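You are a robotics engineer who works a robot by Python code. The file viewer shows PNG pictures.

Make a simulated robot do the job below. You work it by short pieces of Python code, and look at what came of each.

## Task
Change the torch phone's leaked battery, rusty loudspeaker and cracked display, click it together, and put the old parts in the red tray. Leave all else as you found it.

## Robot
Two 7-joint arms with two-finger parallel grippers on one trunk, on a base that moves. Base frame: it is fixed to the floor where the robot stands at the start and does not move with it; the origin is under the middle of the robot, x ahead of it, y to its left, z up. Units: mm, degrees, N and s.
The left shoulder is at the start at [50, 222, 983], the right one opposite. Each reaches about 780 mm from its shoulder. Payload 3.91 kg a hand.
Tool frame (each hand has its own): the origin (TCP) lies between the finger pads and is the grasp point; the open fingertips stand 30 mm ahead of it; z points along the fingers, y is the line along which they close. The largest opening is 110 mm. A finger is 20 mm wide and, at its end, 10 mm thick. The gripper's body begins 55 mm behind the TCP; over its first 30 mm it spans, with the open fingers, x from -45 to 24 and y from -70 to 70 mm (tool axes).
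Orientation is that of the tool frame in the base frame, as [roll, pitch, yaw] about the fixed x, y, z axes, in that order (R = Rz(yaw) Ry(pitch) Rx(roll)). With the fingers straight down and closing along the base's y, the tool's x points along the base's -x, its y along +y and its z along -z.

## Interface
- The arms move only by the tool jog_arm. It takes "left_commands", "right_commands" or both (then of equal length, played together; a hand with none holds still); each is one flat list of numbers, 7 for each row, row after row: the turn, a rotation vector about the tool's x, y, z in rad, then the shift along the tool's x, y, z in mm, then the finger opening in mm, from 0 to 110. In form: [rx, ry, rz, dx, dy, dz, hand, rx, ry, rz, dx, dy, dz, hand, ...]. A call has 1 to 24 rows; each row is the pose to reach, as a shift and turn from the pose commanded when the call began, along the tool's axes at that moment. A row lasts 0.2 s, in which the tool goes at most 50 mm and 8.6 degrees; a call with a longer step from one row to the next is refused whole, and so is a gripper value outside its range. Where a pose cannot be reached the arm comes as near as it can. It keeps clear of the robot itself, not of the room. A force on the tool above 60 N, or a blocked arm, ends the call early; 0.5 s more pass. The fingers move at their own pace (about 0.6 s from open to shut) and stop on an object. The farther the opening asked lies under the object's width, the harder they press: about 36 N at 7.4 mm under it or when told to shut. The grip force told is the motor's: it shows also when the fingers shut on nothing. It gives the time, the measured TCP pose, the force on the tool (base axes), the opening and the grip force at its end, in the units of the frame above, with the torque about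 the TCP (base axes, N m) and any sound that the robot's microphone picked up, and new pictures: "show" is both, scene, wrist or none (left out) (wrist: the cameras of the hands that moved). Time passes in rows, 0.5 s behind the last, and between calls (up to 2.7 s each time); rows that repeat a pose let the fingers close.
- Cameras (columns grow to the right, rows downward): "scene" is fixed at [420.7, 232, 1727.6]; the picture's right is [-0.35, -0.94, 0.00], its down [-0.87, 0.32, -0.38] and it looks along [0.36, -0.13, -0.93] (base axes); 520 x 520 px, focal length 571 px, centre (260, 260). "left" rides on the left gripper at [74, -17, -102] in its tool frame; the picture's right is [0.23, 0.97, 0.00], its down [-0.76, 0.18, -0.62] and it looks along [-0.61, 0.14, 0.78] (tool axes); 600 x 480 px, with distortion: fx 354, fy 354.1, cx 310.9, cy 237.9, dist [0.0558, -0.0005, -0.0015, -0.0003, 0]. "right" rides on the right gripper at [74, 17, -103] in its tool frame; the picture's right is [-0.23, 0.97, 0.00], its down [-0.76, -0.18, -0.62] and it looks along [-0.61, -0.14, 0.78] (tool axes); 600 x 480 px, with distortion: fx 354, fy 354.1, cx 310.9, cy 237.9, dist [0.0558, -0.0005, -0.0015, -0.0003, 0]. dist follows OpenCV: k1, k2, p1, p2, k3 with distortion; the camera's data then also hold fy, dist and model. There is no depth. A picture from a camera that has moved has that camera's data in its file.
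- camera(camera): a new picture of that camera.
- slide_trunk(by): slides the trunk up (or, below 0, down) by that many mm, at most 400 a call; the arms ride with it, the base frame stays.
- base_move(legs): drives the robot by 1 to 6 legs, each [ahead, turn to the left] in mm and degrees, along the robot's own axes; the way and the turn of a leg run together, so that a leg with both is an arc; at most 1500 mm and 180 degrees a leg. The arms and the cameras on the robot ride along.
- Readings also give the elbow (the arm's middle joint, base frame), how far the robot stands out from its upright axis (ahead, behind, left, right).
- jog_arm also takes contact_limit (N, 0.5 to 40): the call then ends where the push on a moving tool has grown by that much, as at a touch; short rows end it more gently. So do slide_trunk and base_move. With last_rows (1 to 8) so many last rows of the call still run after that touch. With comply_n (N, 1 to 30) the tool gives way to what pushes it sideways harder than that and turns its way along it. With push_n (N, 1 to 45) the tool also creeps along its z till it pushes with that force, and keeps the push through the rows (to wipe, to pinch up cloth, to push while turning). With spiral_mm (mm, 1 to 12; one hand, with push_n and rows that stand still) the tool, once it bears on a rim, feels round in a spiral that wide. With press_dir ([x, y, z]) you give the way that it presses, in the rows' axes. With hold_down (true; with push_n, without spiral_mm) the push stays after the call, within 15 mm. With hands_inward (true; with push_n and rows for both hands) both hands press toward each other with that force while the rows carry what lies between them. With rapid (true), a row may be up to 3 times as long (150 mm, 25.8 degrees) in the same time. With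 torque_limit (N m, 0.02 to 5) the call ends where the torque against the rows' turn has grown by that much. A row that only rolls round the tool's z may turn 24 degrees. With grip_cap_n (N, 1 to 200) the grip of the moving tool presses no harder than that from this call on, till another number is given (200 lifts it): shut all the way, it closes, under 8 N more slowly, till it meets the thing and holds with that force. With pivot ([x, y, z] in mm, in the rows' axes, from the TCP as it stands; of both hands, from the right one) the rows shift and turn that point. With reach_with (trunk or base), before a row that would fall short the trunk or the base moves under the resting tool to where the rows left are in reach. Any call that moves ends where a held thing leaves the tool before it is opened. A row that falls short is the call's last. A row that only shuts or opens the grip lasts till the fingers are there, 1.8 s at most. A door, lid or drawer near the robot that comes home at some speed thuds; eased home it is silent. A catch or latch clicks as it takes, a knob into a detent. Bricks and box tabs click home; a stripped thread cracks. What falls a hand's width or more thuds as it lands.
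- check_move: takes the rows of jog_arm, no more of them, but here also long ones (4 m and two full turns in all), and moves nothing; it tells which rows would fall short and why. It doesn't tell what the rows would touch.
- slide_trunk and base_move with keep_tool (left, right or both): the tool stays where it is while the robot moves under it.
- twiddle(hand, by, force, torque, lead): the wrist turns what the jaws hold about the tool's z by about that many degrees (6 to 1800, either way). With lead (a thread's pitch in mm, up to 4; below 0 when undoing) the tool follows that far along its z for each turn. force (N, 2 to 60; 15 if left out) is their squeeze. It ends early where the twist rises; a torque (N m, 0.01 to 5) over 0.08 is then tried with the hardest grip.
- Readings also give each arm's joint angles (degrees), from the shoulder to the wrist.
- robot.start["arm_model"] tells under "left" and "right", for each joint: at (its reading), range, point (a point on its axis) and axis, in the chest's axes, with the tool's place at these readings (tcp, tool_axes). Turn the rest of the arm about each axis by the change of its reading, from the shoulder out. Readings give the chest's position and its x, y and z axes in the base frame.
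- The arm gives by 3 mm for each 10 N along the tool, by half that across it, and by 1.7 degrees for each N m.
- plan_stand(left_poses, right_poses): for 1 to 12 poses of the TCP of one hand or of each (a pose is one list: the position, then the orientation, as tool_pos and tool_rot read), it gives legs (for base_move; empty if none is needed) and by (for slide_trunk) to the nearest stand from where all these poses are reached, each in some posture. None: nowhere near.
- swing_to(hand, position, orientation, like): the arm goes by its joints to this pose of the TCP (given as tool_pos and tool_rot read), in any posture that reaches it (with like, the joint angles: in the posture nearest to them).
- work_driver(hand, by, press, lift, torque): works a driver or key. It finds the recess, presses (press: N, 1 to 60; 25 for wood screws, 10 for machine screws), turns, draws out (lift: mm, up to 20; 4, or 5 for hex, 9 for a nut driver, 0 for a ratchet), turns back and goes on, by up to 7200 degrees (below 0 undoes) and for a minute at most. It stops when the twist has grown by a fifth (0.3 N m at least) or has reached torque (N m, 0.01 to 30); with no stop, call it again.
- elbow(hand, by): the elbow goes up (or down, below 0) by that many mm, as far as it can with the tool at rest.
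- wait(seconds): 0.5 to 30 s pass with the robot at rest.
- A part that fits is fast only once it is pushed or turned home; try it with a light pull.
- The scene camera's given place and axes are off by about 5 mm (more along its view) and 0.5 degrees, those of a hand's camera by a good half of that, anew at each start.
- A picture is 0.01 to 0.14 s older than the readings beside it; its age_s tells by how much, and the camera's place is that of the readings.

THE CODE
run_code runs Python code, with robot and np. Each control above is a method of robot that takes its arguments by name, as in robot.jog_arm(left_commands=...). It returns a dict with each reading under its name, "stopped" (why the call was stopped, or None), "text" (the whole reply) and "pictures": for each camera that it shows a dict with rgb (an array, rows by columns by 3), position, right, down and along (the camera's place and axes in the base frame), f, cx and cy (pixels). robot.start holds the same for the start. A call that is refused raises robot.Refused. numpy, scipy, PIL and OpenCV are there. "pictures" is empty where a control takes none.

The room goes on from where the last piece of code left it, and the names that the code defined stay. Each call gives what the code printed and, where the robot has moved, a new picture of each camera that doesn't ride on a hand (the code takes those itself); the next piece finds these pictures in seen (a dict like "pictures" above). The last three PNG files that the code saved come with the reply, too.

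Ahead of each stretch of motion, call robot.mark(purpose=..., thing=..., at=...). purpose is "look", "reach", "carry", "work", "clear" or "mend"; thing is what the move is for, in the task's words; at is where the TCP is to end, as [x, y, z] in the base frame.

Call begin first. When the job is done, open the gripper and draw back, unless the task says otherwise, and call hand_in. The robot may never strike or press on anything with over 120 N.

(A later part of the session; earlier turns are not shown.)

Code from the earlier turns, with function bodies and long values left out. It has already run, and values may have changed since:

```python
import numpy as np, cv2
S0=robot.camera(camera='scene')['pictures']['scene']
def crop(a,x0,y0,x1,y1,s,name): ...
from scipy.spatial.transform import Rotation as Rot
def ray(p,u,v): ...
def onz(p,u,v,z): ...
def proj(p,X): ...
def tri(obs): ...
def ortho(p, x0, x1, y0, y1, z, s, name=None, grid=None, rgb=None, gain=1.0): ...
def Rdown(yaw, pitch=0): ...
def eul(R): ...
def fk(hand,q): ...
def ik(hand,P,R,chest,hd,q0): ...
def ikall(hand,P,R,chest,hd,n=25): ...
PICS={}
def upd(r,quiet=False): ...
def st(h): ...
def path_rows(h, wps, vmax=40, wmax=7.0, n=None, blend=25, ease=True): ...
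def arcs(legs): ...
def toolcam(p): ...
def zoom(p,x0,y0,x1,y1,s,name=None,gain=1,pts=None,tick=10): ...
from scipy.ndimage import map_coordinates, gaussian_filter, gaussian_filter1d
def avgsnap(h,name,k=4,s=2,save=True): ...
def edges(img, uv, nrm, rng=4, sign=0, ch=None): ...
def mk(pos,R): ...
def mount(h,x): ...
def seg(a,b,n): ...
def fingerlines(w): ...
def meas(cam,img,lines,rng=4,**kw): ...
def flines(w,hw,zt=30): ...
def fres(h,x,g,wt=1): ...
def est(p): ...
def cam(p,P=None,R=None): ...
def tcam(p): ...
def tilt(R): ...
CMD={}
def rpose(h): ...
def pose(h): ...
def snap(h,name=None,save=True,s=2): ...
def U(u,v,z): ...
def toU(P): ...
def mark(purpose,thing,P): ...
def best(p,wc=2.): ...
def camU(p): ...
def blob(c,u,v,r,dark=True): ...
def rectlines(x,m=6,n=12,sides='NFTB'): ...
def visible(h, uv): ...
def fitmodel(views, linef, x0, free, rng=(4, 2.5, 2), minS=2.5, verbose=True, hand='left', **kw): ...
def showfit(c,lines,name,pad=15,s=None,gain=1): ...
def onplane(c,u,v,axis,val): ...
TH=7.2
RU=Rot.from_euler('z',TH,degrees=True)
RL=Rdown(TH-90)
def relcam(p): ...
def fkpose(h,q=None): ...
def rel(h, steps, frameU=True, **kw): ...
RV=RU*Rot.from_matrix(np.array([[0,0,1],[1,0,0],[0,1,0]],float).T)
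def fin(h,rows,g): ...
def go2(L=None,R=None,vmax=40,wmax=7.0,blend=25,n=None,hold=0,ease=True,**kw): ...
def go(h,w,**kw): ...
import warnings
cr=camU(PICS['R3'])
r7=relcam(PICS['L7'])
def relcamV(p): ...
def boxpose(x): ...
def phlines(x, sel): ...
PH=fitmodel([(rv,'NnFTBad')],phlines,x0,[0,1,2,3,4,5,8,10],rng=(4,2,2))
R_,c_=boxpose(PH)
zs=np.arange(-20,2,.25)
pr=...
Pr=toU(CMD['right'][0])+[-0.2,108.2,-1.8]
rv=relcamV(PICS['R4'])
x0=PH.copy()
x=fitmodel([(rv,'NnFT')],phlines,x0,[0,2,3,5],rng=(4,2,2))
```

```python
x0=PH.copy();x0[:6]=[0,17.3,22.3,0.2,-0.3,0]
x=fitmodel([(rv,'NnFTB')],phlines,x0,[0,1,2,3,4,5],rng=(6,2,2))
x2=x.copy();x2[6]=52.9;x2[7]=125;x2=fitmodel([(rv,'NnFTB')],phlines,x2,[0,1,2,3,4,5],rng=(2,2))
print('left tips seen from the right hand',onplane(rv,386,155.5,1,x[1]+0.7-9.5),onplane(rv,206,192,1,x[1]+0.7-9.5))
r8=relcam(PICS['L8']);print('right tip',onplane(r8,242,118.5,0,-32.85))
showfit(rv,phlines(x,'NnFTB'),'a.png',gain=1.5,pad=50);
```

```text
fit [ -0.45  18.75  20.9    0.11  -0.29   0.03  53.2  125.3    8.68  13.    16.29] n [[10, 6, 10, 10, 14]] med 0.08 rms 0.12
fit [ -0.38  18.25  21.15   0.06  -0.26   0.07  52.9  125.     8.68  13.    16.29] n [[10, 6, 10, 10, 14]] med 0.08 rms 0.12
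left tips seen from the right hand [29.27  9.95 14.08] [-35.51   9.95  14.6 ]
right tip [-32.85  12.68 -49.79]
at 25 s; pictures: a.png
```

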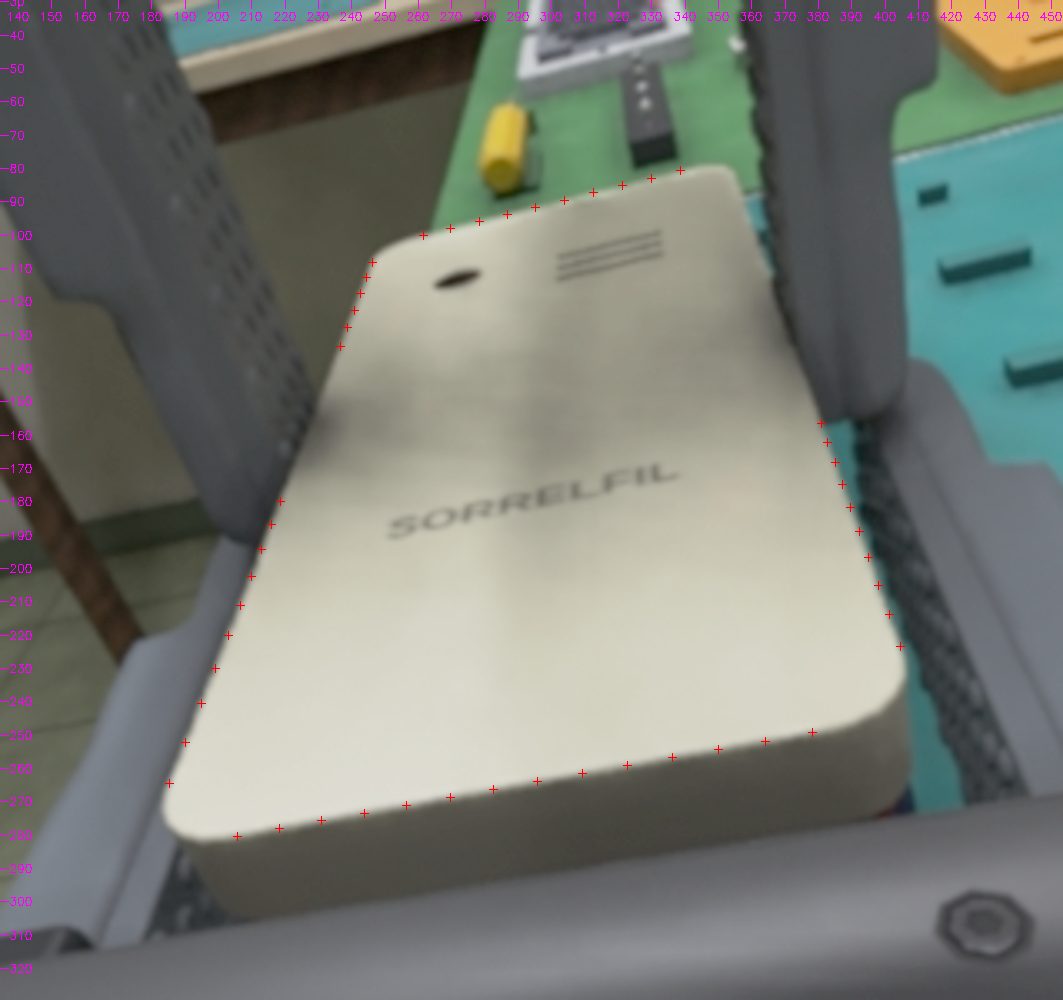

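```python
def rel(h,steps,**kw):
    P0,R0=CMD[h];rows=[]
    for s in steps:
        d=RU.apply(np.array(s[:3],float));dy=s[4] if len(s)>4 else 0
        dR=Rot.from_euler('z',dy,degrees=True) if np.isscalar(dy) else RU*Rot.from_rotvec(np.radians(dy))*RU.inv()
        rows+=list((R0.inv()*dR*R0).as_rotvec())+list(R0.inv().apply(d))+[float(s[3])]
    rows=[float(x) for x in rows]
    r=upd(robot.jog_arm(**{h+'_commands':rows},**kw));fin(h,rows,float(steps[-1][3]))
    if r['stopped']: print('  !! stopped: chain uncertain')
    return r
rel('right',[(-0.4,2,-0.5,61),(-0.4,2,-0.5,0),(-0.4,2,-0.5,0),(-0.4,2,-0.5,0)]);st('left')
best(avgsnap('right','R5',save=False),1);rv=relcamV(PICS['R5'])
x0[:6]=[0,16.5,21.5,0.1,-0.3,0];x0[6:8]=53.05,125.2
PH5=fitmodel([(rv,'NnFTB')],phlines,x0,[0,1,2,3,4,5],rng=(6,2,2))
mark('work','back cover',U(-0.7,0,973))
r=rel('left',[(0,0,z,0) for z in (1,2.5,4,5.5,7,8.5,10,11,12,12,12)],contact_limit=35);st('right')
best(avgsnap('right','R6'),1);best(avgsnap('left','L9'),1);
```

```text
t=26.4 stopped: None | right joints allow a turn about the tool's z of: [340.0, -130.0]
  right [676.7, 152.4, 916.2] [-3.2, -89.8, -79.5] F [-0.5, -2.9, 0.2] T [0.06, 0.01, -0.02] w 53.5 g 35.4 q [85.1, 51.4, -100.0, 130.1, 28.1, 13.7, -130.2]
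  cmd [ -0.6 -14.8 915.7] read [ -0.02 -15.95 916.2 ] fk [  0.1  -15.05 915.23] drot [0.2  0.01 0.1 ] F_U [-0.86 -2.81  0.2 ] T_U [ 0.06  0.   -0.02] elbow [ -68. -484.  963.]
  left [674.1, 169.3, 960.7] [179.8, -0.3, 97.3] F [0.8, 2.8, -0.3] T [0.06, -0.09, 0.04] w 52.9 g 28.6 q [127.2, 24.1, -95.4, 111.0, 125.1, -88.1, -5.0]
fit [ -0.09  18.12  21.41  -0.15  -0.17   0.17  53.05 125.2    8.68  13.    16.29] n [[10, 6, 10, 10, 14]] med 0.1 rms 0.15
t=28.8 stopped: None | left joints allow a turn about the tool's z of: [180.0, -210.0] ; heard: pop
  left [674.7, 169.2, 973.5] [-179.9, -0.2, 97.3] F [0.1, -0.3, 0.2] T [-0.02, 0.0, 0.04] w 52.9 g 28.1 q [128.0, 24.0, -94.2, 109.4, 126.5, -89.8, -5.7]
  cmd [ -0.7   0.  972.9] read [  0.1    0.97 973.5 ] fk [ -0.51   1.79 973.1 ] drot [0.2 0.1 0.1] F_U [ 0.06 -0.31  0.2 ] T_U [-0.02  0.    0.04] elbow [ -45.  285. 1153.]
  right [676.8, 152.8, 914.9] [1.7, -89.8, -84.5] F [-0.5, -0.6, 0.0] T [0.0, 0.01, -0.01] w 53.5 g 35.9 q [85.3, 51.2, -100.1, 130.1, 28.1, 13.5, -130.1]
at 29 s; pictures: scene, R6.png, L9.png
```

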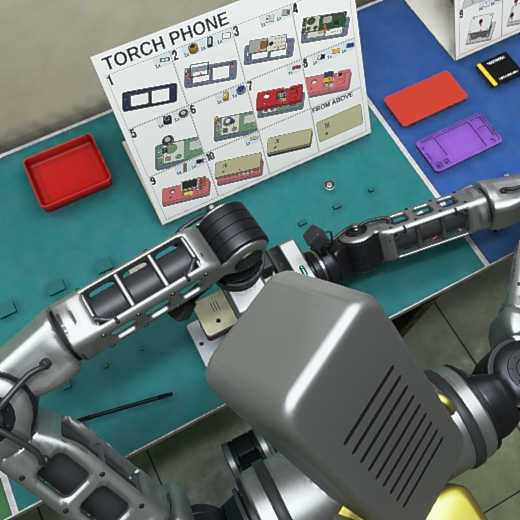

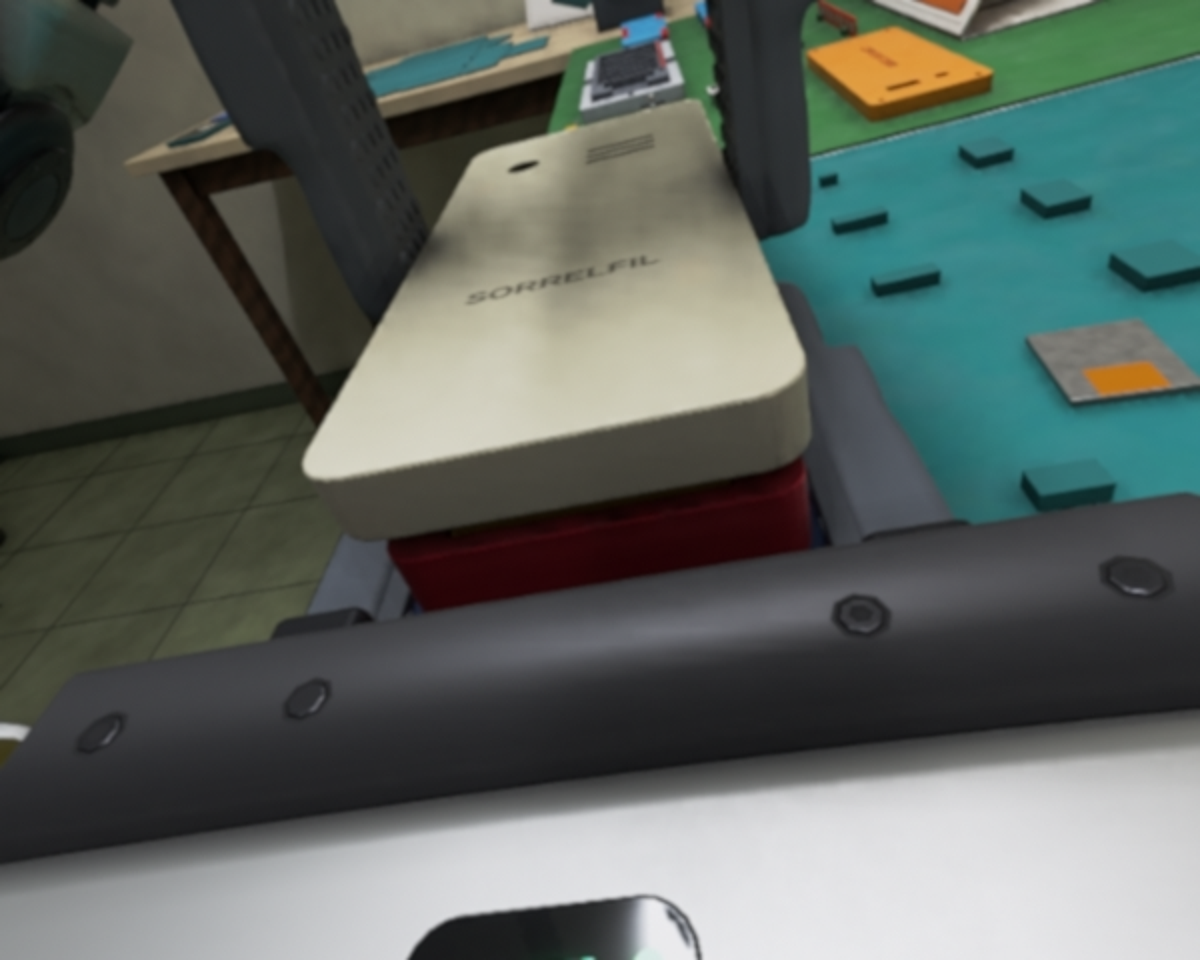

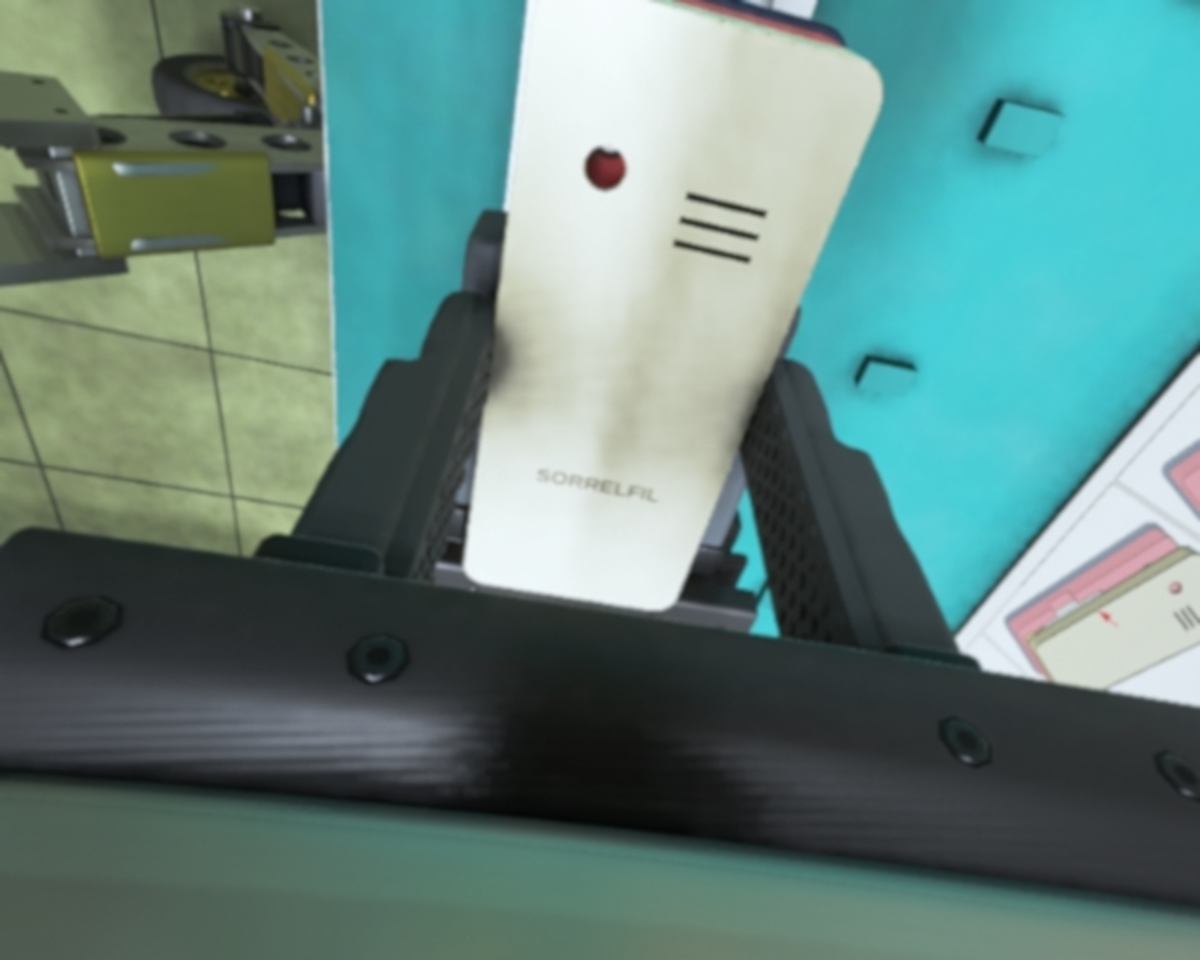

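```python
o,d=ray(S0,91,56.7);o=toU(o);d=RU.inv().apply(d);print('sheet top left',o+d*(44.6-o[1])/d[1])
mark('carry','back cover',U(160,-5,856))
go('left',[(U(0,0,992),RL,0),(U(105,-3,985),RL,0),(U(160,-5,935),RL,0),(U(160,-5,864),RL,0)],vmax=36,blend=20)
best(avgsnap('left','L10'),1);best(avgsnap('right','R7'),1);
```

```text
sheet top left [ 358.49   44.6  1104.83]
t=31.2 stopped: None | left joints allow a turn about the tool's z of: [140.0, -220.0]
  left [833.1, 184.0, 864.0] [179.8, 0.0, 97.1] F [-0.1, 0.9, -0.3] T [-0.02, -0.02, -0.02] w 52.9 g 28.0 q [109.9, 15.2, -105.1, 81.2, 110.4, -83.7, -27.3]
  cmd [160.  -5. 864.] read [159.1  -4.2 864. ] fk [158.64  -4.19 864.45] drot [-0.  -0.2 -0.1] F_U [ 0.01  0.91 -0.3 ] T_U [-0.02 -0.02 -0.02] elbow [  10.  243. 1080.]
at 31 s; pictures: scene, L10.png, R7.png
```

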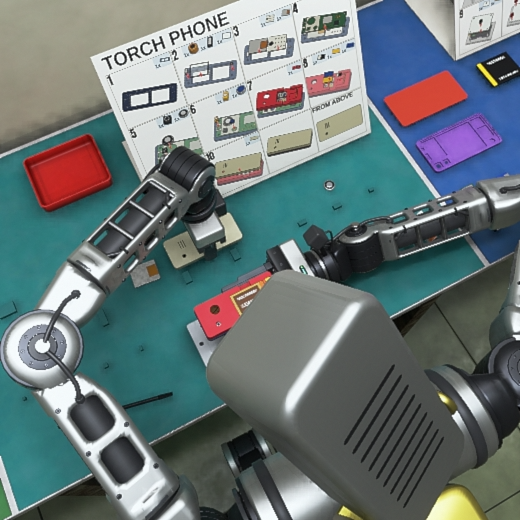

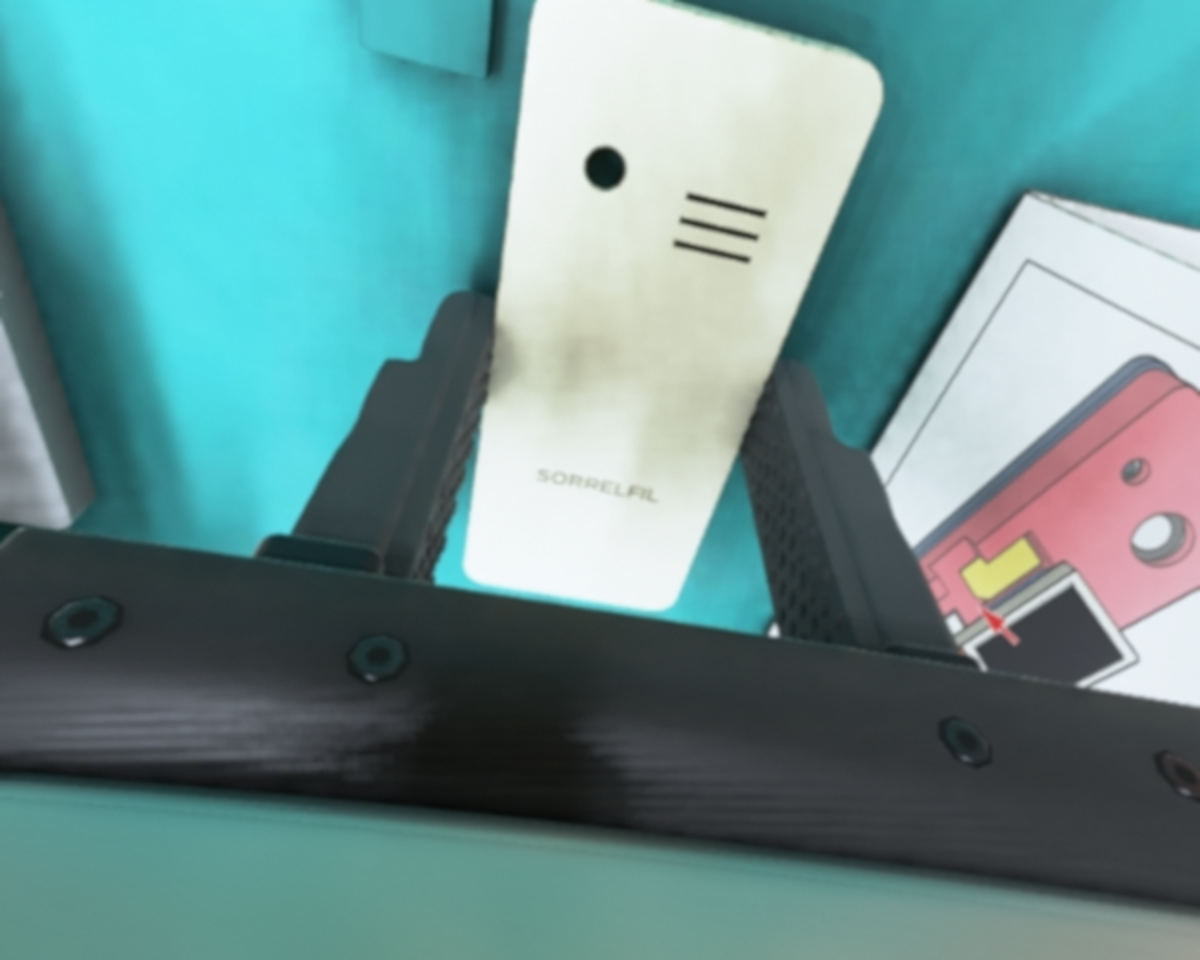

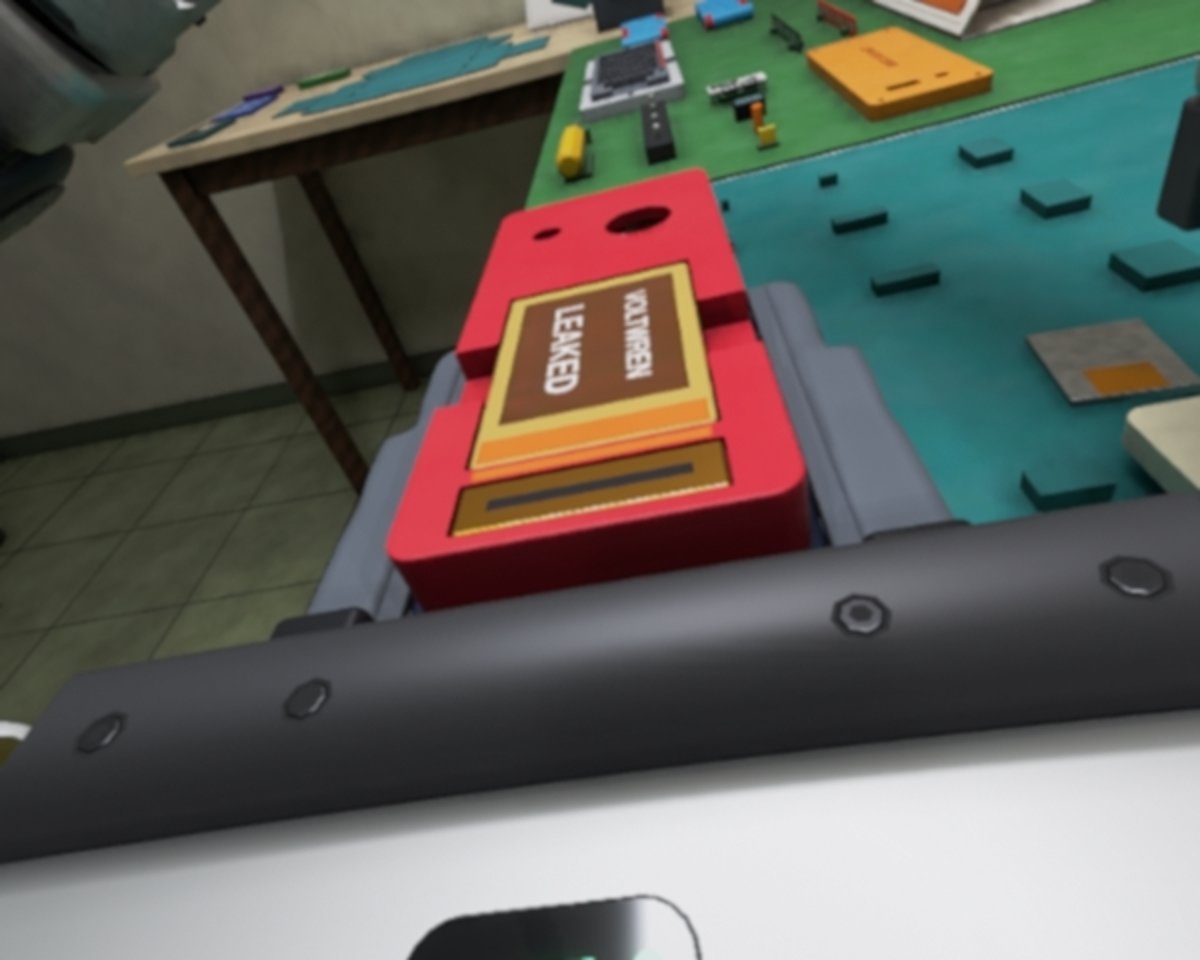

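```python
def anchor(h,p=None):
    # re-anchor the commanded pose on the readings (tool reading, camera reading, joint model)
    if p is None: p=snap(h)
    (P1,R1),(P2,R2)=est(p);Pf,Rf=fkpose(h)
    P=(P1+P2+Pf)/3;R=Rot.concatenate([R1,R2]).mean()
    print('  anchor',toU(P1),toU(P2),toU(Pf),'old',toU(CMD[h][0]));return P,R
r=rel('left',[(0,0,-z,0) for z in (2,4,5.5,7,8,9,10,11,12)],contact_limit=3)
P,R=anchor('left')
best(avgsnap('left','L11',save=False),0.01);
```

```text
t=33.6 stopped: stopped in row 9 (left hand): the force on the tool changed by as much as was asked; the commanded pose now lies on the row's line, as far along as the tool got | left joints allow a turn about the tool's z of: [140.0, -220.0] ; stopped in row 9 (left hand): the force on the tool changed by as much as was asked; the commanded pose now lies on the row's line, as far along as the tool got
  left [833.5, 184.5, 854.5] [179.9, -0.1, 97.1] F [0.3, 0.1, -0.1] T [0.01, 0.1, 0.02] w 52.9 g 28.0 q [108.8, 15.2, -105.4, 81.2, 109.5, -83.1, -27.3]
  cmd [160.  -5. 852.] read [159.56  -3.76 854.5 ] fk [159.97  -3.28 854.82] drot [ 0.1 -0.1 -0.1] F_U [ 0.31  0.06 -0.1 ] T_U [0.02 0.1  0.02] elbow [   9.  238. 1073.]
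  !! stopped: chain uncertain
  anchor [159.56  -3.76 854.5 ] [160.15  -4.32 853.92] [159.97  -3.28 854.82] old [160.  -5. 852.]
at 34 s; pictures: scene
```

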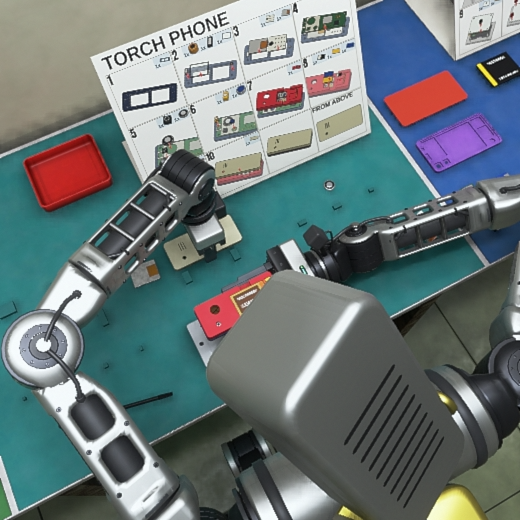

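```python
def setz(h,z):
    P,R=CMD[h];CMD[h]=(np.array([P[0],P[1],z]),R)
setz('left',854.5);MAT=822.0
COVPUT=CMD['left']
rv=relcamV(PICS['R7'])
ortho(rv,-40,40,-55,90,19.8,11,'a.png',10,gain=1.3);
zoom(rv,185,75,420,310,5.5,'b.png',gain=1.4);
```

```text
at 34 s; pictures: a.png, b.png
```

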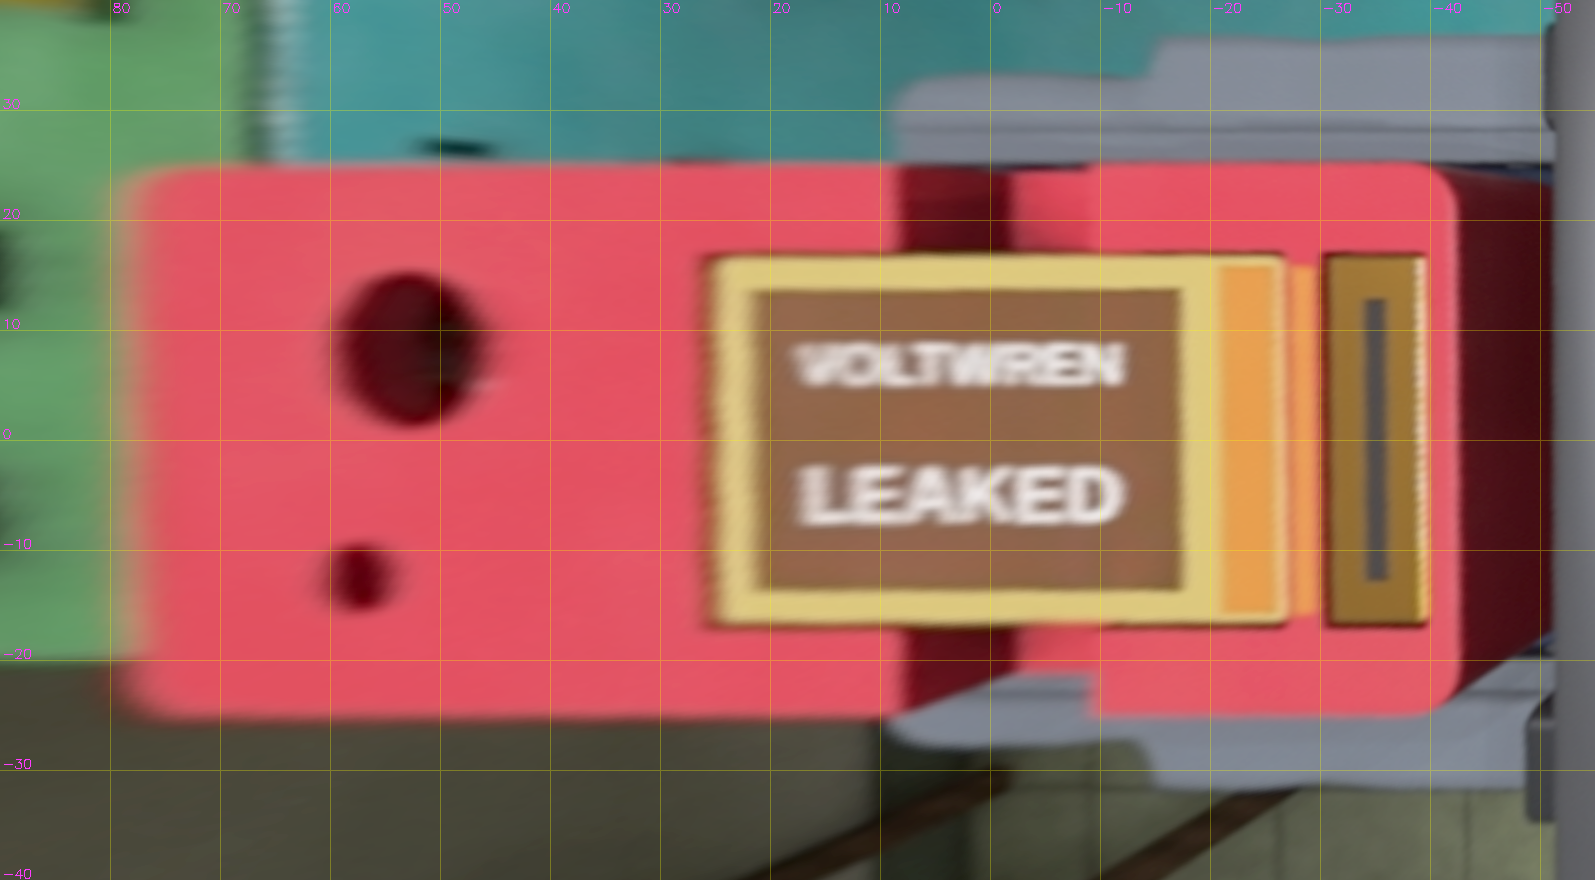

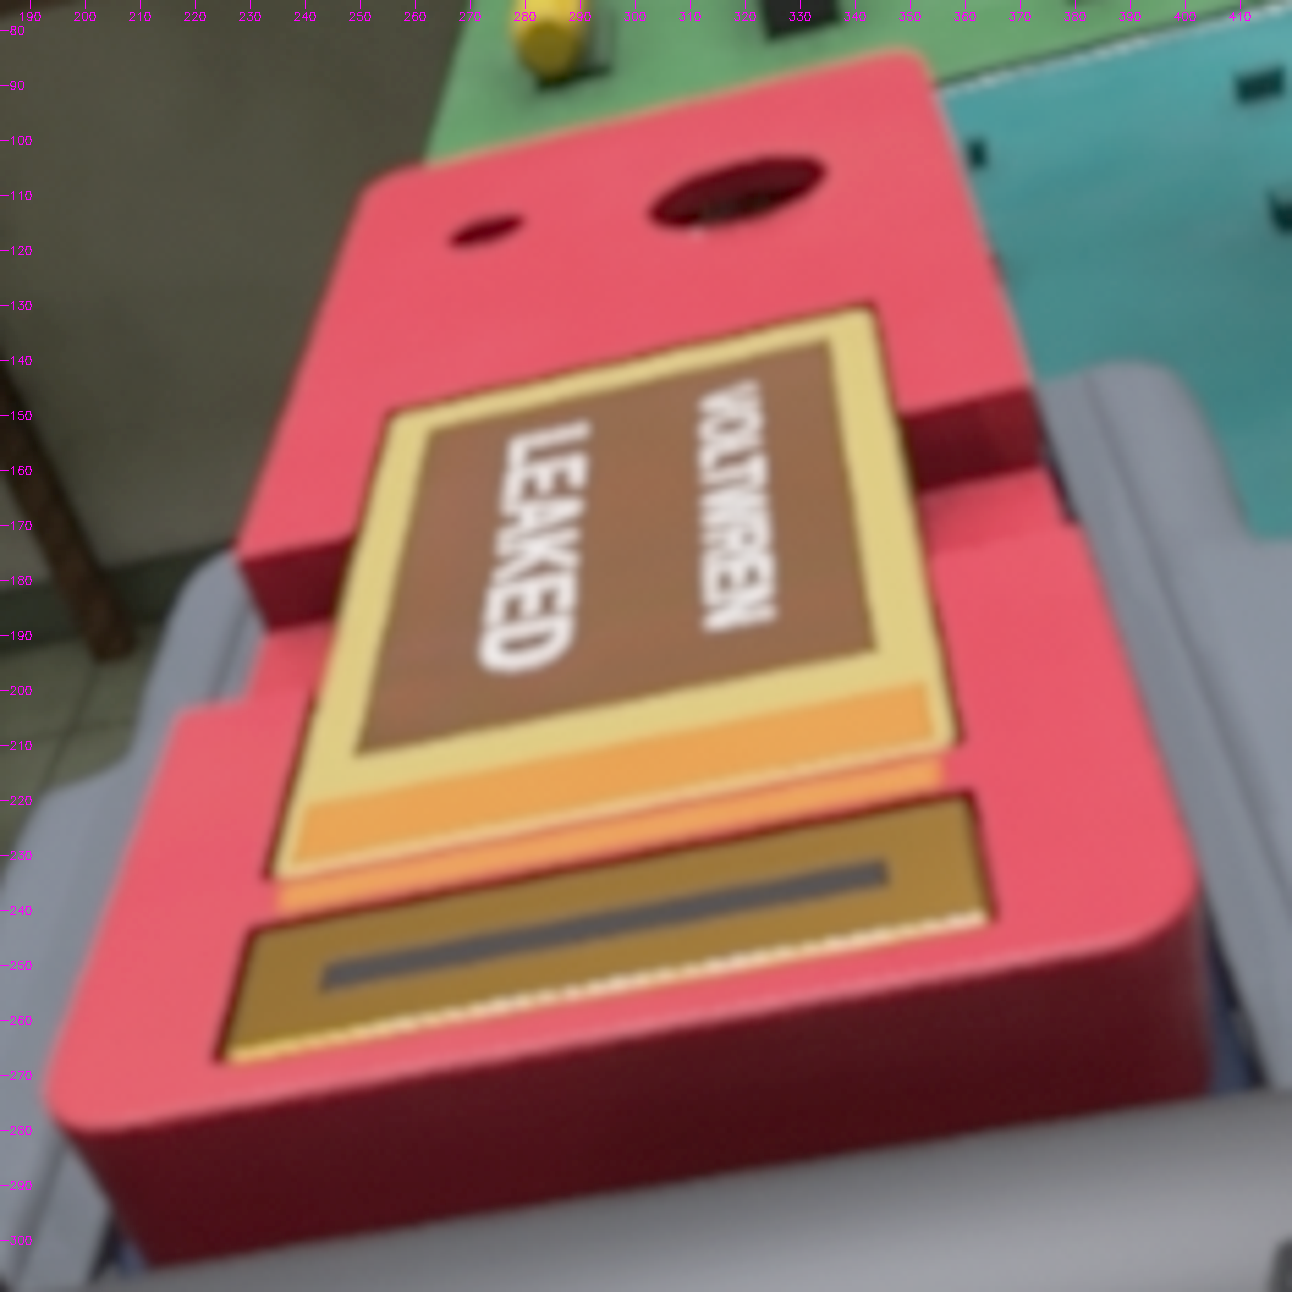

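```python
mark('clear','back cover',U(160,-5,870))
rel('left',[(0,0,0,62)])
RB=Rdown(TH-90,25)
mark('reach','leaked battery',U(-0.2,-8.7,973))
go('left',[(U(160,-5,880),RL,62),(U(158,-5,940),RL,58),(U(100,-5,990),Rdown(TH-90,10),50),(U(12,-8.7,984),RB,42),(U(-0.2,-8.7,973),RB,42)],vmax=36,blend=18,hold=2)
best(avgsnap('left','L12'),1);best(avgsnap('right','R8'),1);
```

```text
t=34.6 stopped: None | left joints allow a turn about the tool's z of: [140.0, -220.0]
  left [833.5, 184.5, 854.5] [179.9, 0.0, 97.1] F [0.0, 0.7, -0.5] T [0.01, -0.01, -0.03] w 61.8 g 0.2 q [108.8, 15.2, -105.4, 81.3, 109.5, -83.1, -27.3]
  cmd [160.   -5.  854.5] read [159.56  -3.76 854.5 ] fk [159.47  -3.43 854.64] drot [-0.  -0.1 -0.1] F_U [ 0.09  0.69 -0.5 ] T_U [ 0.01 -0.01 -0.03] elbow [  12.  242. 1075.]
t=37.1 stopped: None | left joints allow a turn about the tool's z of: [170.0, -210.0]
  left [678.6, 160.1, 971.8] [179.8, 25.0, 97.4] F [0.0, 0.2, -0.7] T [0.0, -0.03, 0.01] w 42.1 g 0.1 q [119.5, 38.5, -88.5, 118.8, 122.9, -71.1, -7.7]
  cmd [ -0.2  -8.7 973. ] read [  2.83  -8.55 971.8 ] fk [  2.3  -10.34 972.81] drot [ 0.   -0.18  0.28] F_U [ 0.03  0.2  -0.7 ] T_U [-0.   -0.03  0.01] elbow [ -52.  352. 1107.]
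at 37 s; pictures: scene, L12.png, R8.png
```

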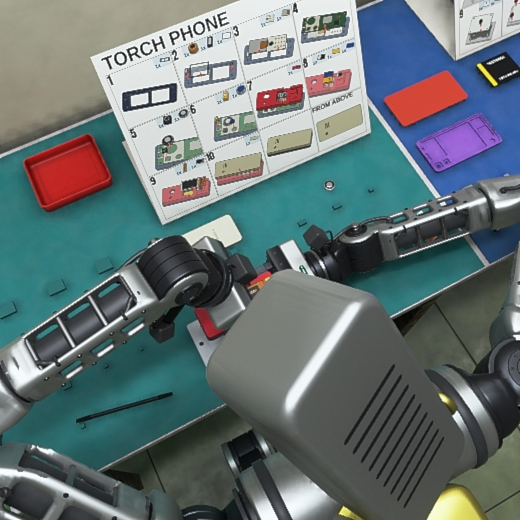

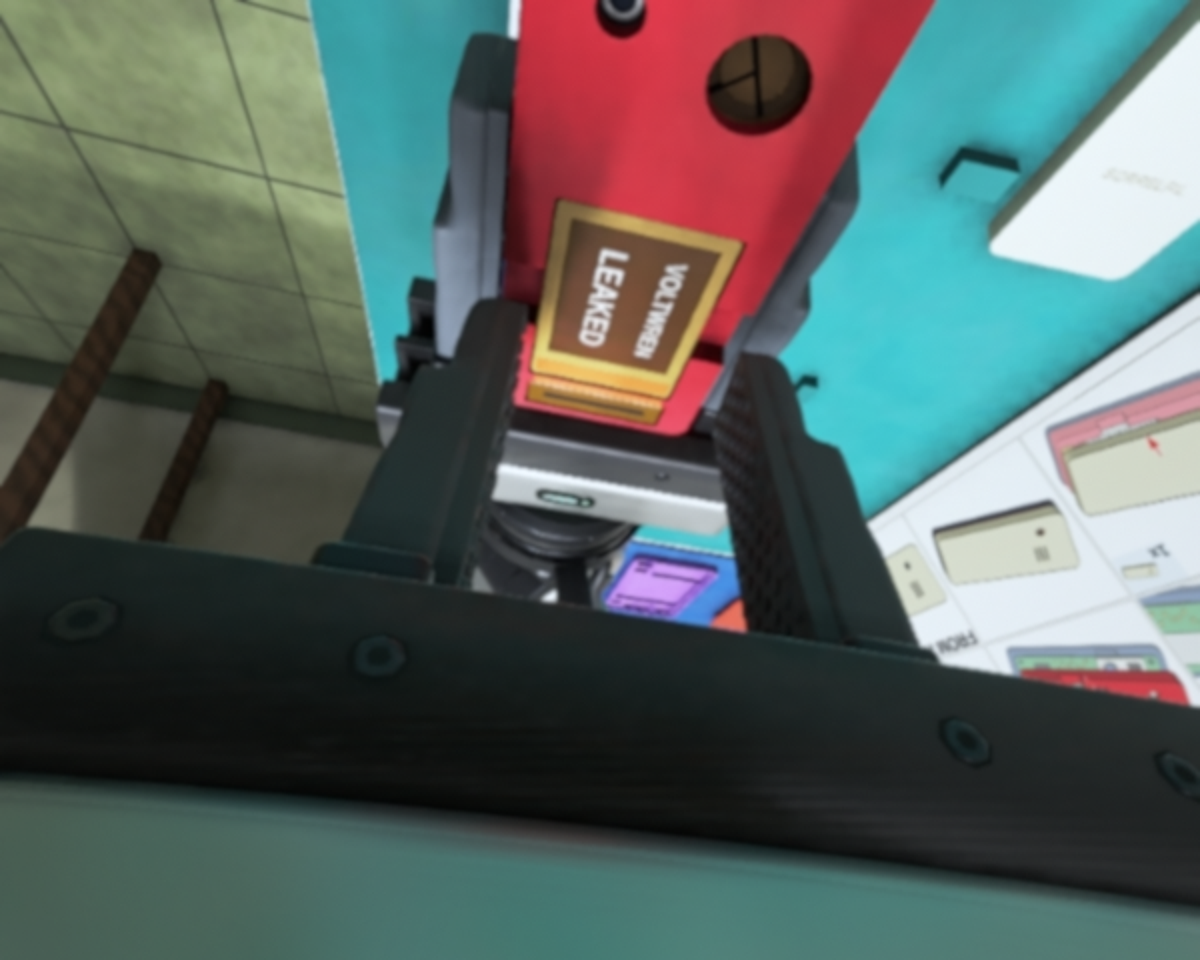

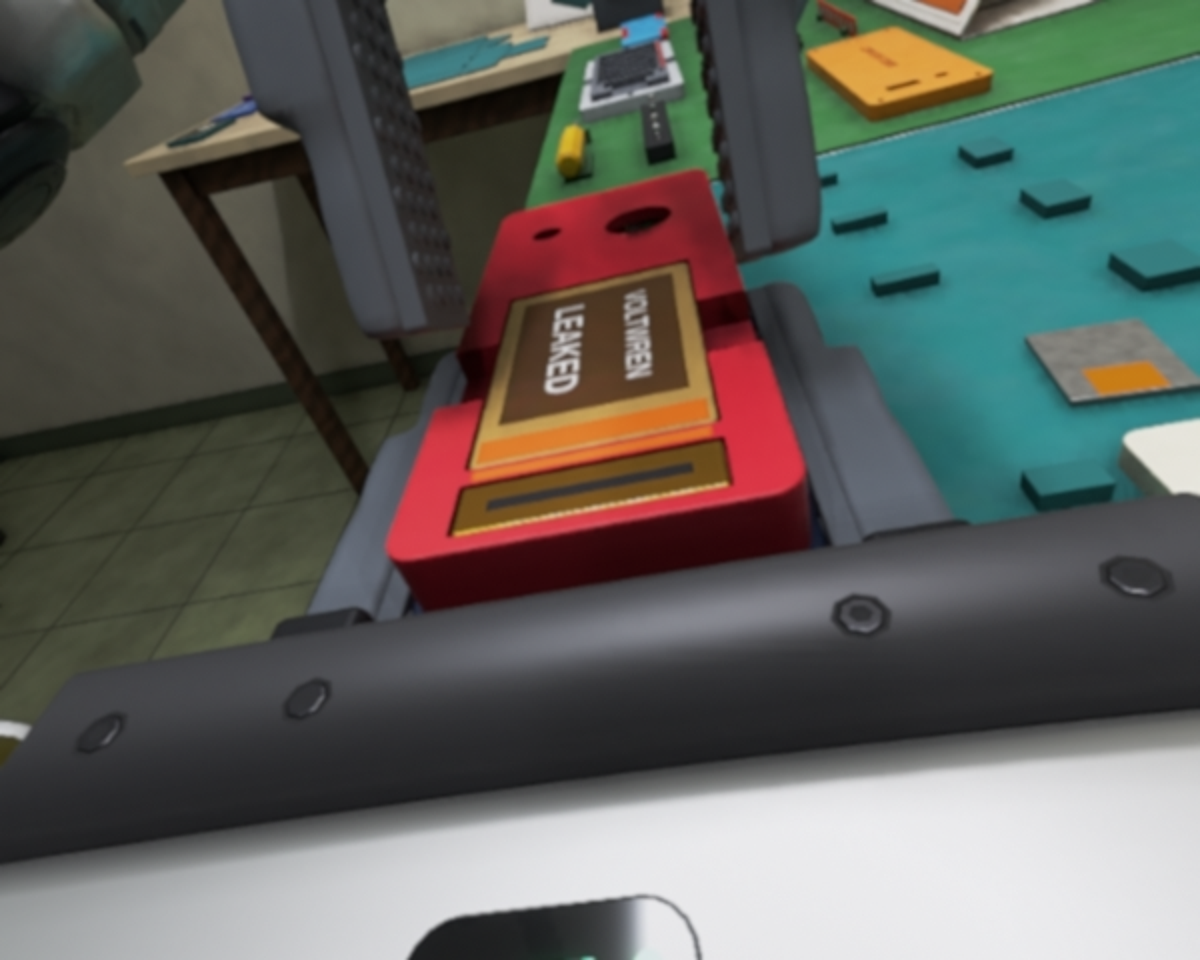

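```python
def relcamR(p,Rn):
    # camera in a frame at the TCP with table axes, given the tool's orientation Rn
    c=tcam(p);M=RU.inv()*Rn
    return dict(c,position=M.apply(c['position']),right=M.apply(c['right']),down=M.apply(c['down']),along=M.apply(c['along']),hand=p['hand'])
def L3d(x,segs): 
    R,c=boxpose(x);return [R.apply(seg(a,b,n))+c for a,b,n in segs]
def rect_segs(cu,cv,W,L,z=0,m=2,n=10,sides='NFTB'):
    d={'N':([cu-W/2,cv-L/2+m,z],[cu-W/2,cv+L/2-m,z]),'F':([cu+W/2,cv+L/2-m,z],[cu+W/2,cv-L/2+m,z]),'T':([cu-W/2+m,cv+L/2,z],[cu+W/2-m,cv+L/2,z]),'B':([cu+W/2-m,cv-L/2,z],[cu-W/2+m,cv-L/2,z])}
    return [(*d[s],n) for s in sides]
# frame top model: x = pose(6), W, L, label cv, label W, label L, notch v0, notch v1
def frlines(x,sel):
    W,L,lv,lw,ll,n0,n1=x[6:13];S=[]
    if 'N' in sel: S+=[([-W/2,-L/2+6,0],[-W/2,n0-2,0],8),([-W/2,n1+2,0],[-W/2,40,0],10)]
    if 'F' in sel: S+=[([W/2,-L/2+6,0],[W/2,n0-2,0],8),([W/2,n1+2,0],[W/2,40,0],10)]
    if 'T' in sel: S+=[([-W/2+6,L/2,0],[W/2-6,L/2,0],10)]
    if 'B' in sel: S+=[([-W/2+6,-L/2,0],[W/2-6,-L/2,0],10)]
    if 'l' in sel: S+=rect_segs(0,lv,lw,ll)
    if '1' in sel: S+=[([s*19,n1,0],[s*23.5,n1,0],4) for s in(-1,1)]
    if '0' in sel: S+=[([s*19,n0,0],[s*23.5,n0,0],4) for s in(-1,1)]
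    return L3d(x,S)
rv=relcamV(PICS['R7'])
FR=fitmodel([(rv,'NFTBl10')],frlines,[0,18.1,19.8,0,0,0,50.2,120.6,-16,27.3,39,-27.1,-9.6],[0,1,2,3,4,5,7,8,9,10,11,12],rng=(3,2,2))
rl=relcamR(PICS['L12'],RB)
x0=FR.copy();x0[:6]=[-2.5,12,-37.5,0,0,0]
a=showfit(rl,frlines(x0,'NFBl0'),'a.png')
x=fitmodel([(rl,'NFBl0')],frlines,x0,[0,1,2,3,4,5],rng=(6,3,2,2))
showfit(rl,frlines(x,'NFBl01'),'a.png',gain=1.3);
rv8=relcamV(PICS['R8'])
Pt=FR[:3]-x[:3];print('left TCP in right frame',Pt)
tips=np.array([(RU.inv()*RB).apply([a,b*21.05,30])+Pt for a in(9.5,-9.5) for b in(-1,1)]);print(tips)
zoom(rv8,170,90,420,200,5,'b.png',gain=1.5,pts=proj(rv8,tips));
```

```text
fit [ -0.01  17.65  19.98   0.01  -0.22   0.07  50.2  120.89 -15.96  27.39  38.74 -27.09  -9.88] n [[8, 10, 8, 10, 10, 10, 10, 10, 10, 10, 4, 4, 3, 4]] med 0.06 rms 0.14
fit [ -2.43  10.02 -37.65  -0.6   -0.4   -0.18  50.2  120.89 -15.96  27.39  38.74 -27.09  -9.88] n [[0, 8, 8, 9, 10, 10, 10, 10, 10, 1, 4]] med 0.17 rms 0.43
left TCP in right frame [ 2.42  7.63 57.62]
[[-18.63   3.56  26.42]
 [ 23.47   3.56  26.42]
 [-18.63 -13.66  34.45]
 [ 23.47 -13.66  34.45]]
at 37 s; pictures: a.png, b.png
```

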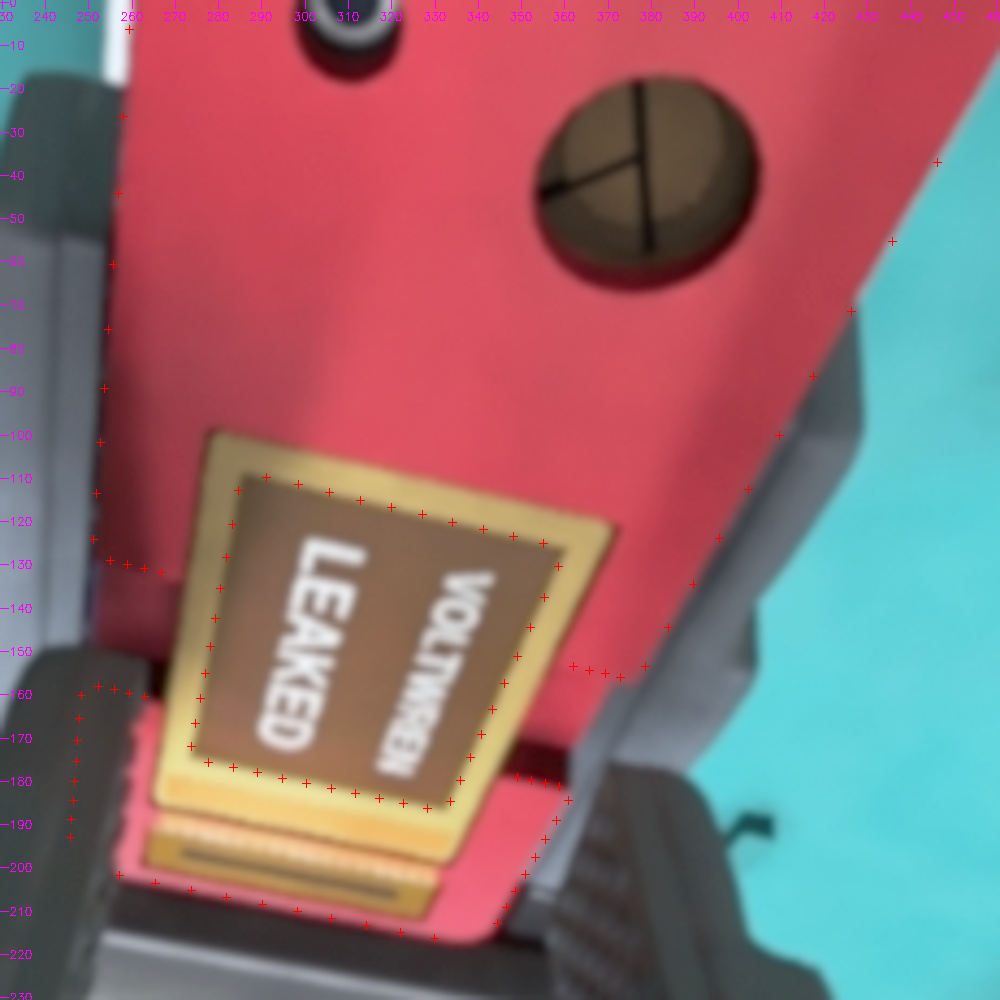

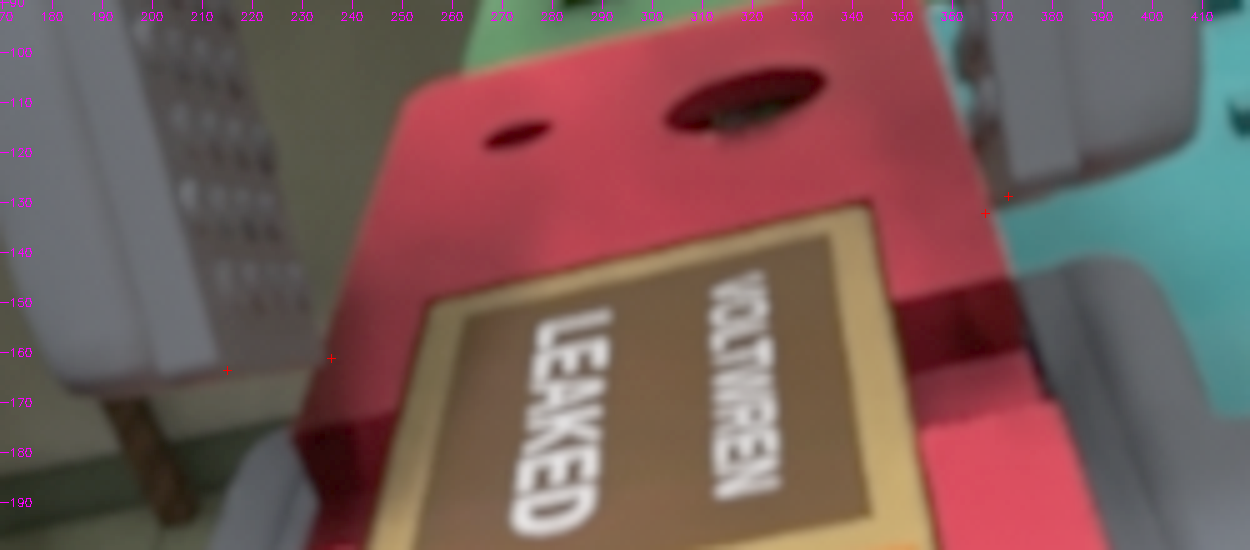

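```python
mark('reach','leaked battery',U(-1.2,-10.2,962.6))
rel('left',[(-.5,-.8,-3,42),(-1,-1.5,-7,42),(-1,-1.5,-9.5,42),(-1,-1.5,-10.4,42),(-1,-1.5,-10.4,42)]);st('right')
best(avgsnap('left','L13',save=False),1);best(avgsnap('right','R9'),1)
rl=relcamR(PICS['L13'],RB);x0=FR.copy();x0[:6]=[-0.5,11.5,-27.3,-.5,-.4,0]
x=fitmodel([(rl,'FBl')],frlines,x0,[0,1,2,3,4,5],rng=(6,3,2,2));print('left TCP in right frame',FR[:3]-x[:3])
showfit(rl,frlines(x,'NFBl01'),'a.png',gain=1.3);
```

```text
t=38.2 stopped: None | left joints allow a turn about the tool's z of: [170.0, -210.0]
  left [675.2, 158.8, 962.4] [179.9, 24.8, 97.4] F [-0.8, -0.2, -0.7] T [0.04, 0.02, 0.0] w 42.1 g 0.0 q [118.6, 38.6, -89.1, 120.4, 121.6, -69.8, -6.7]
  cmd [ -1.2 -10.2 962.6] read [ -0.71  -9.41 962.4 ] fk [ -1.22 -11.54 962.23] drot [ 0.2  -0.09  0.24] F_U [-0.82 -0.1  -0.7 ] T_U [0.04 0.01 0.  ] elbow [ -50.  355. 1101.]
  right [676.8, 152.8, 914.9] [2.4, -89.8, -85.1] F [-0.1, 0.9, -0.4] T [0.01, 0.01, 0.02] w 53.5 g 36.5 q [84.7, 51.2, -100.1, 129.9, 27.9, 13.6, -130.5]
fit [  0.86  10.91 -27.89  -0.75  -0.17  -0.22  50.2  120.89 -15.96  27.39  38.74 -27.09  -9.88] n [[6, 10, 10, 10, 10, 10, 10]] med 0.13 rms 0.27
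left TCP in right frame [-0.87  6.74 47.86]
at 38 s; pictures: scene, R9.png, a.png
```

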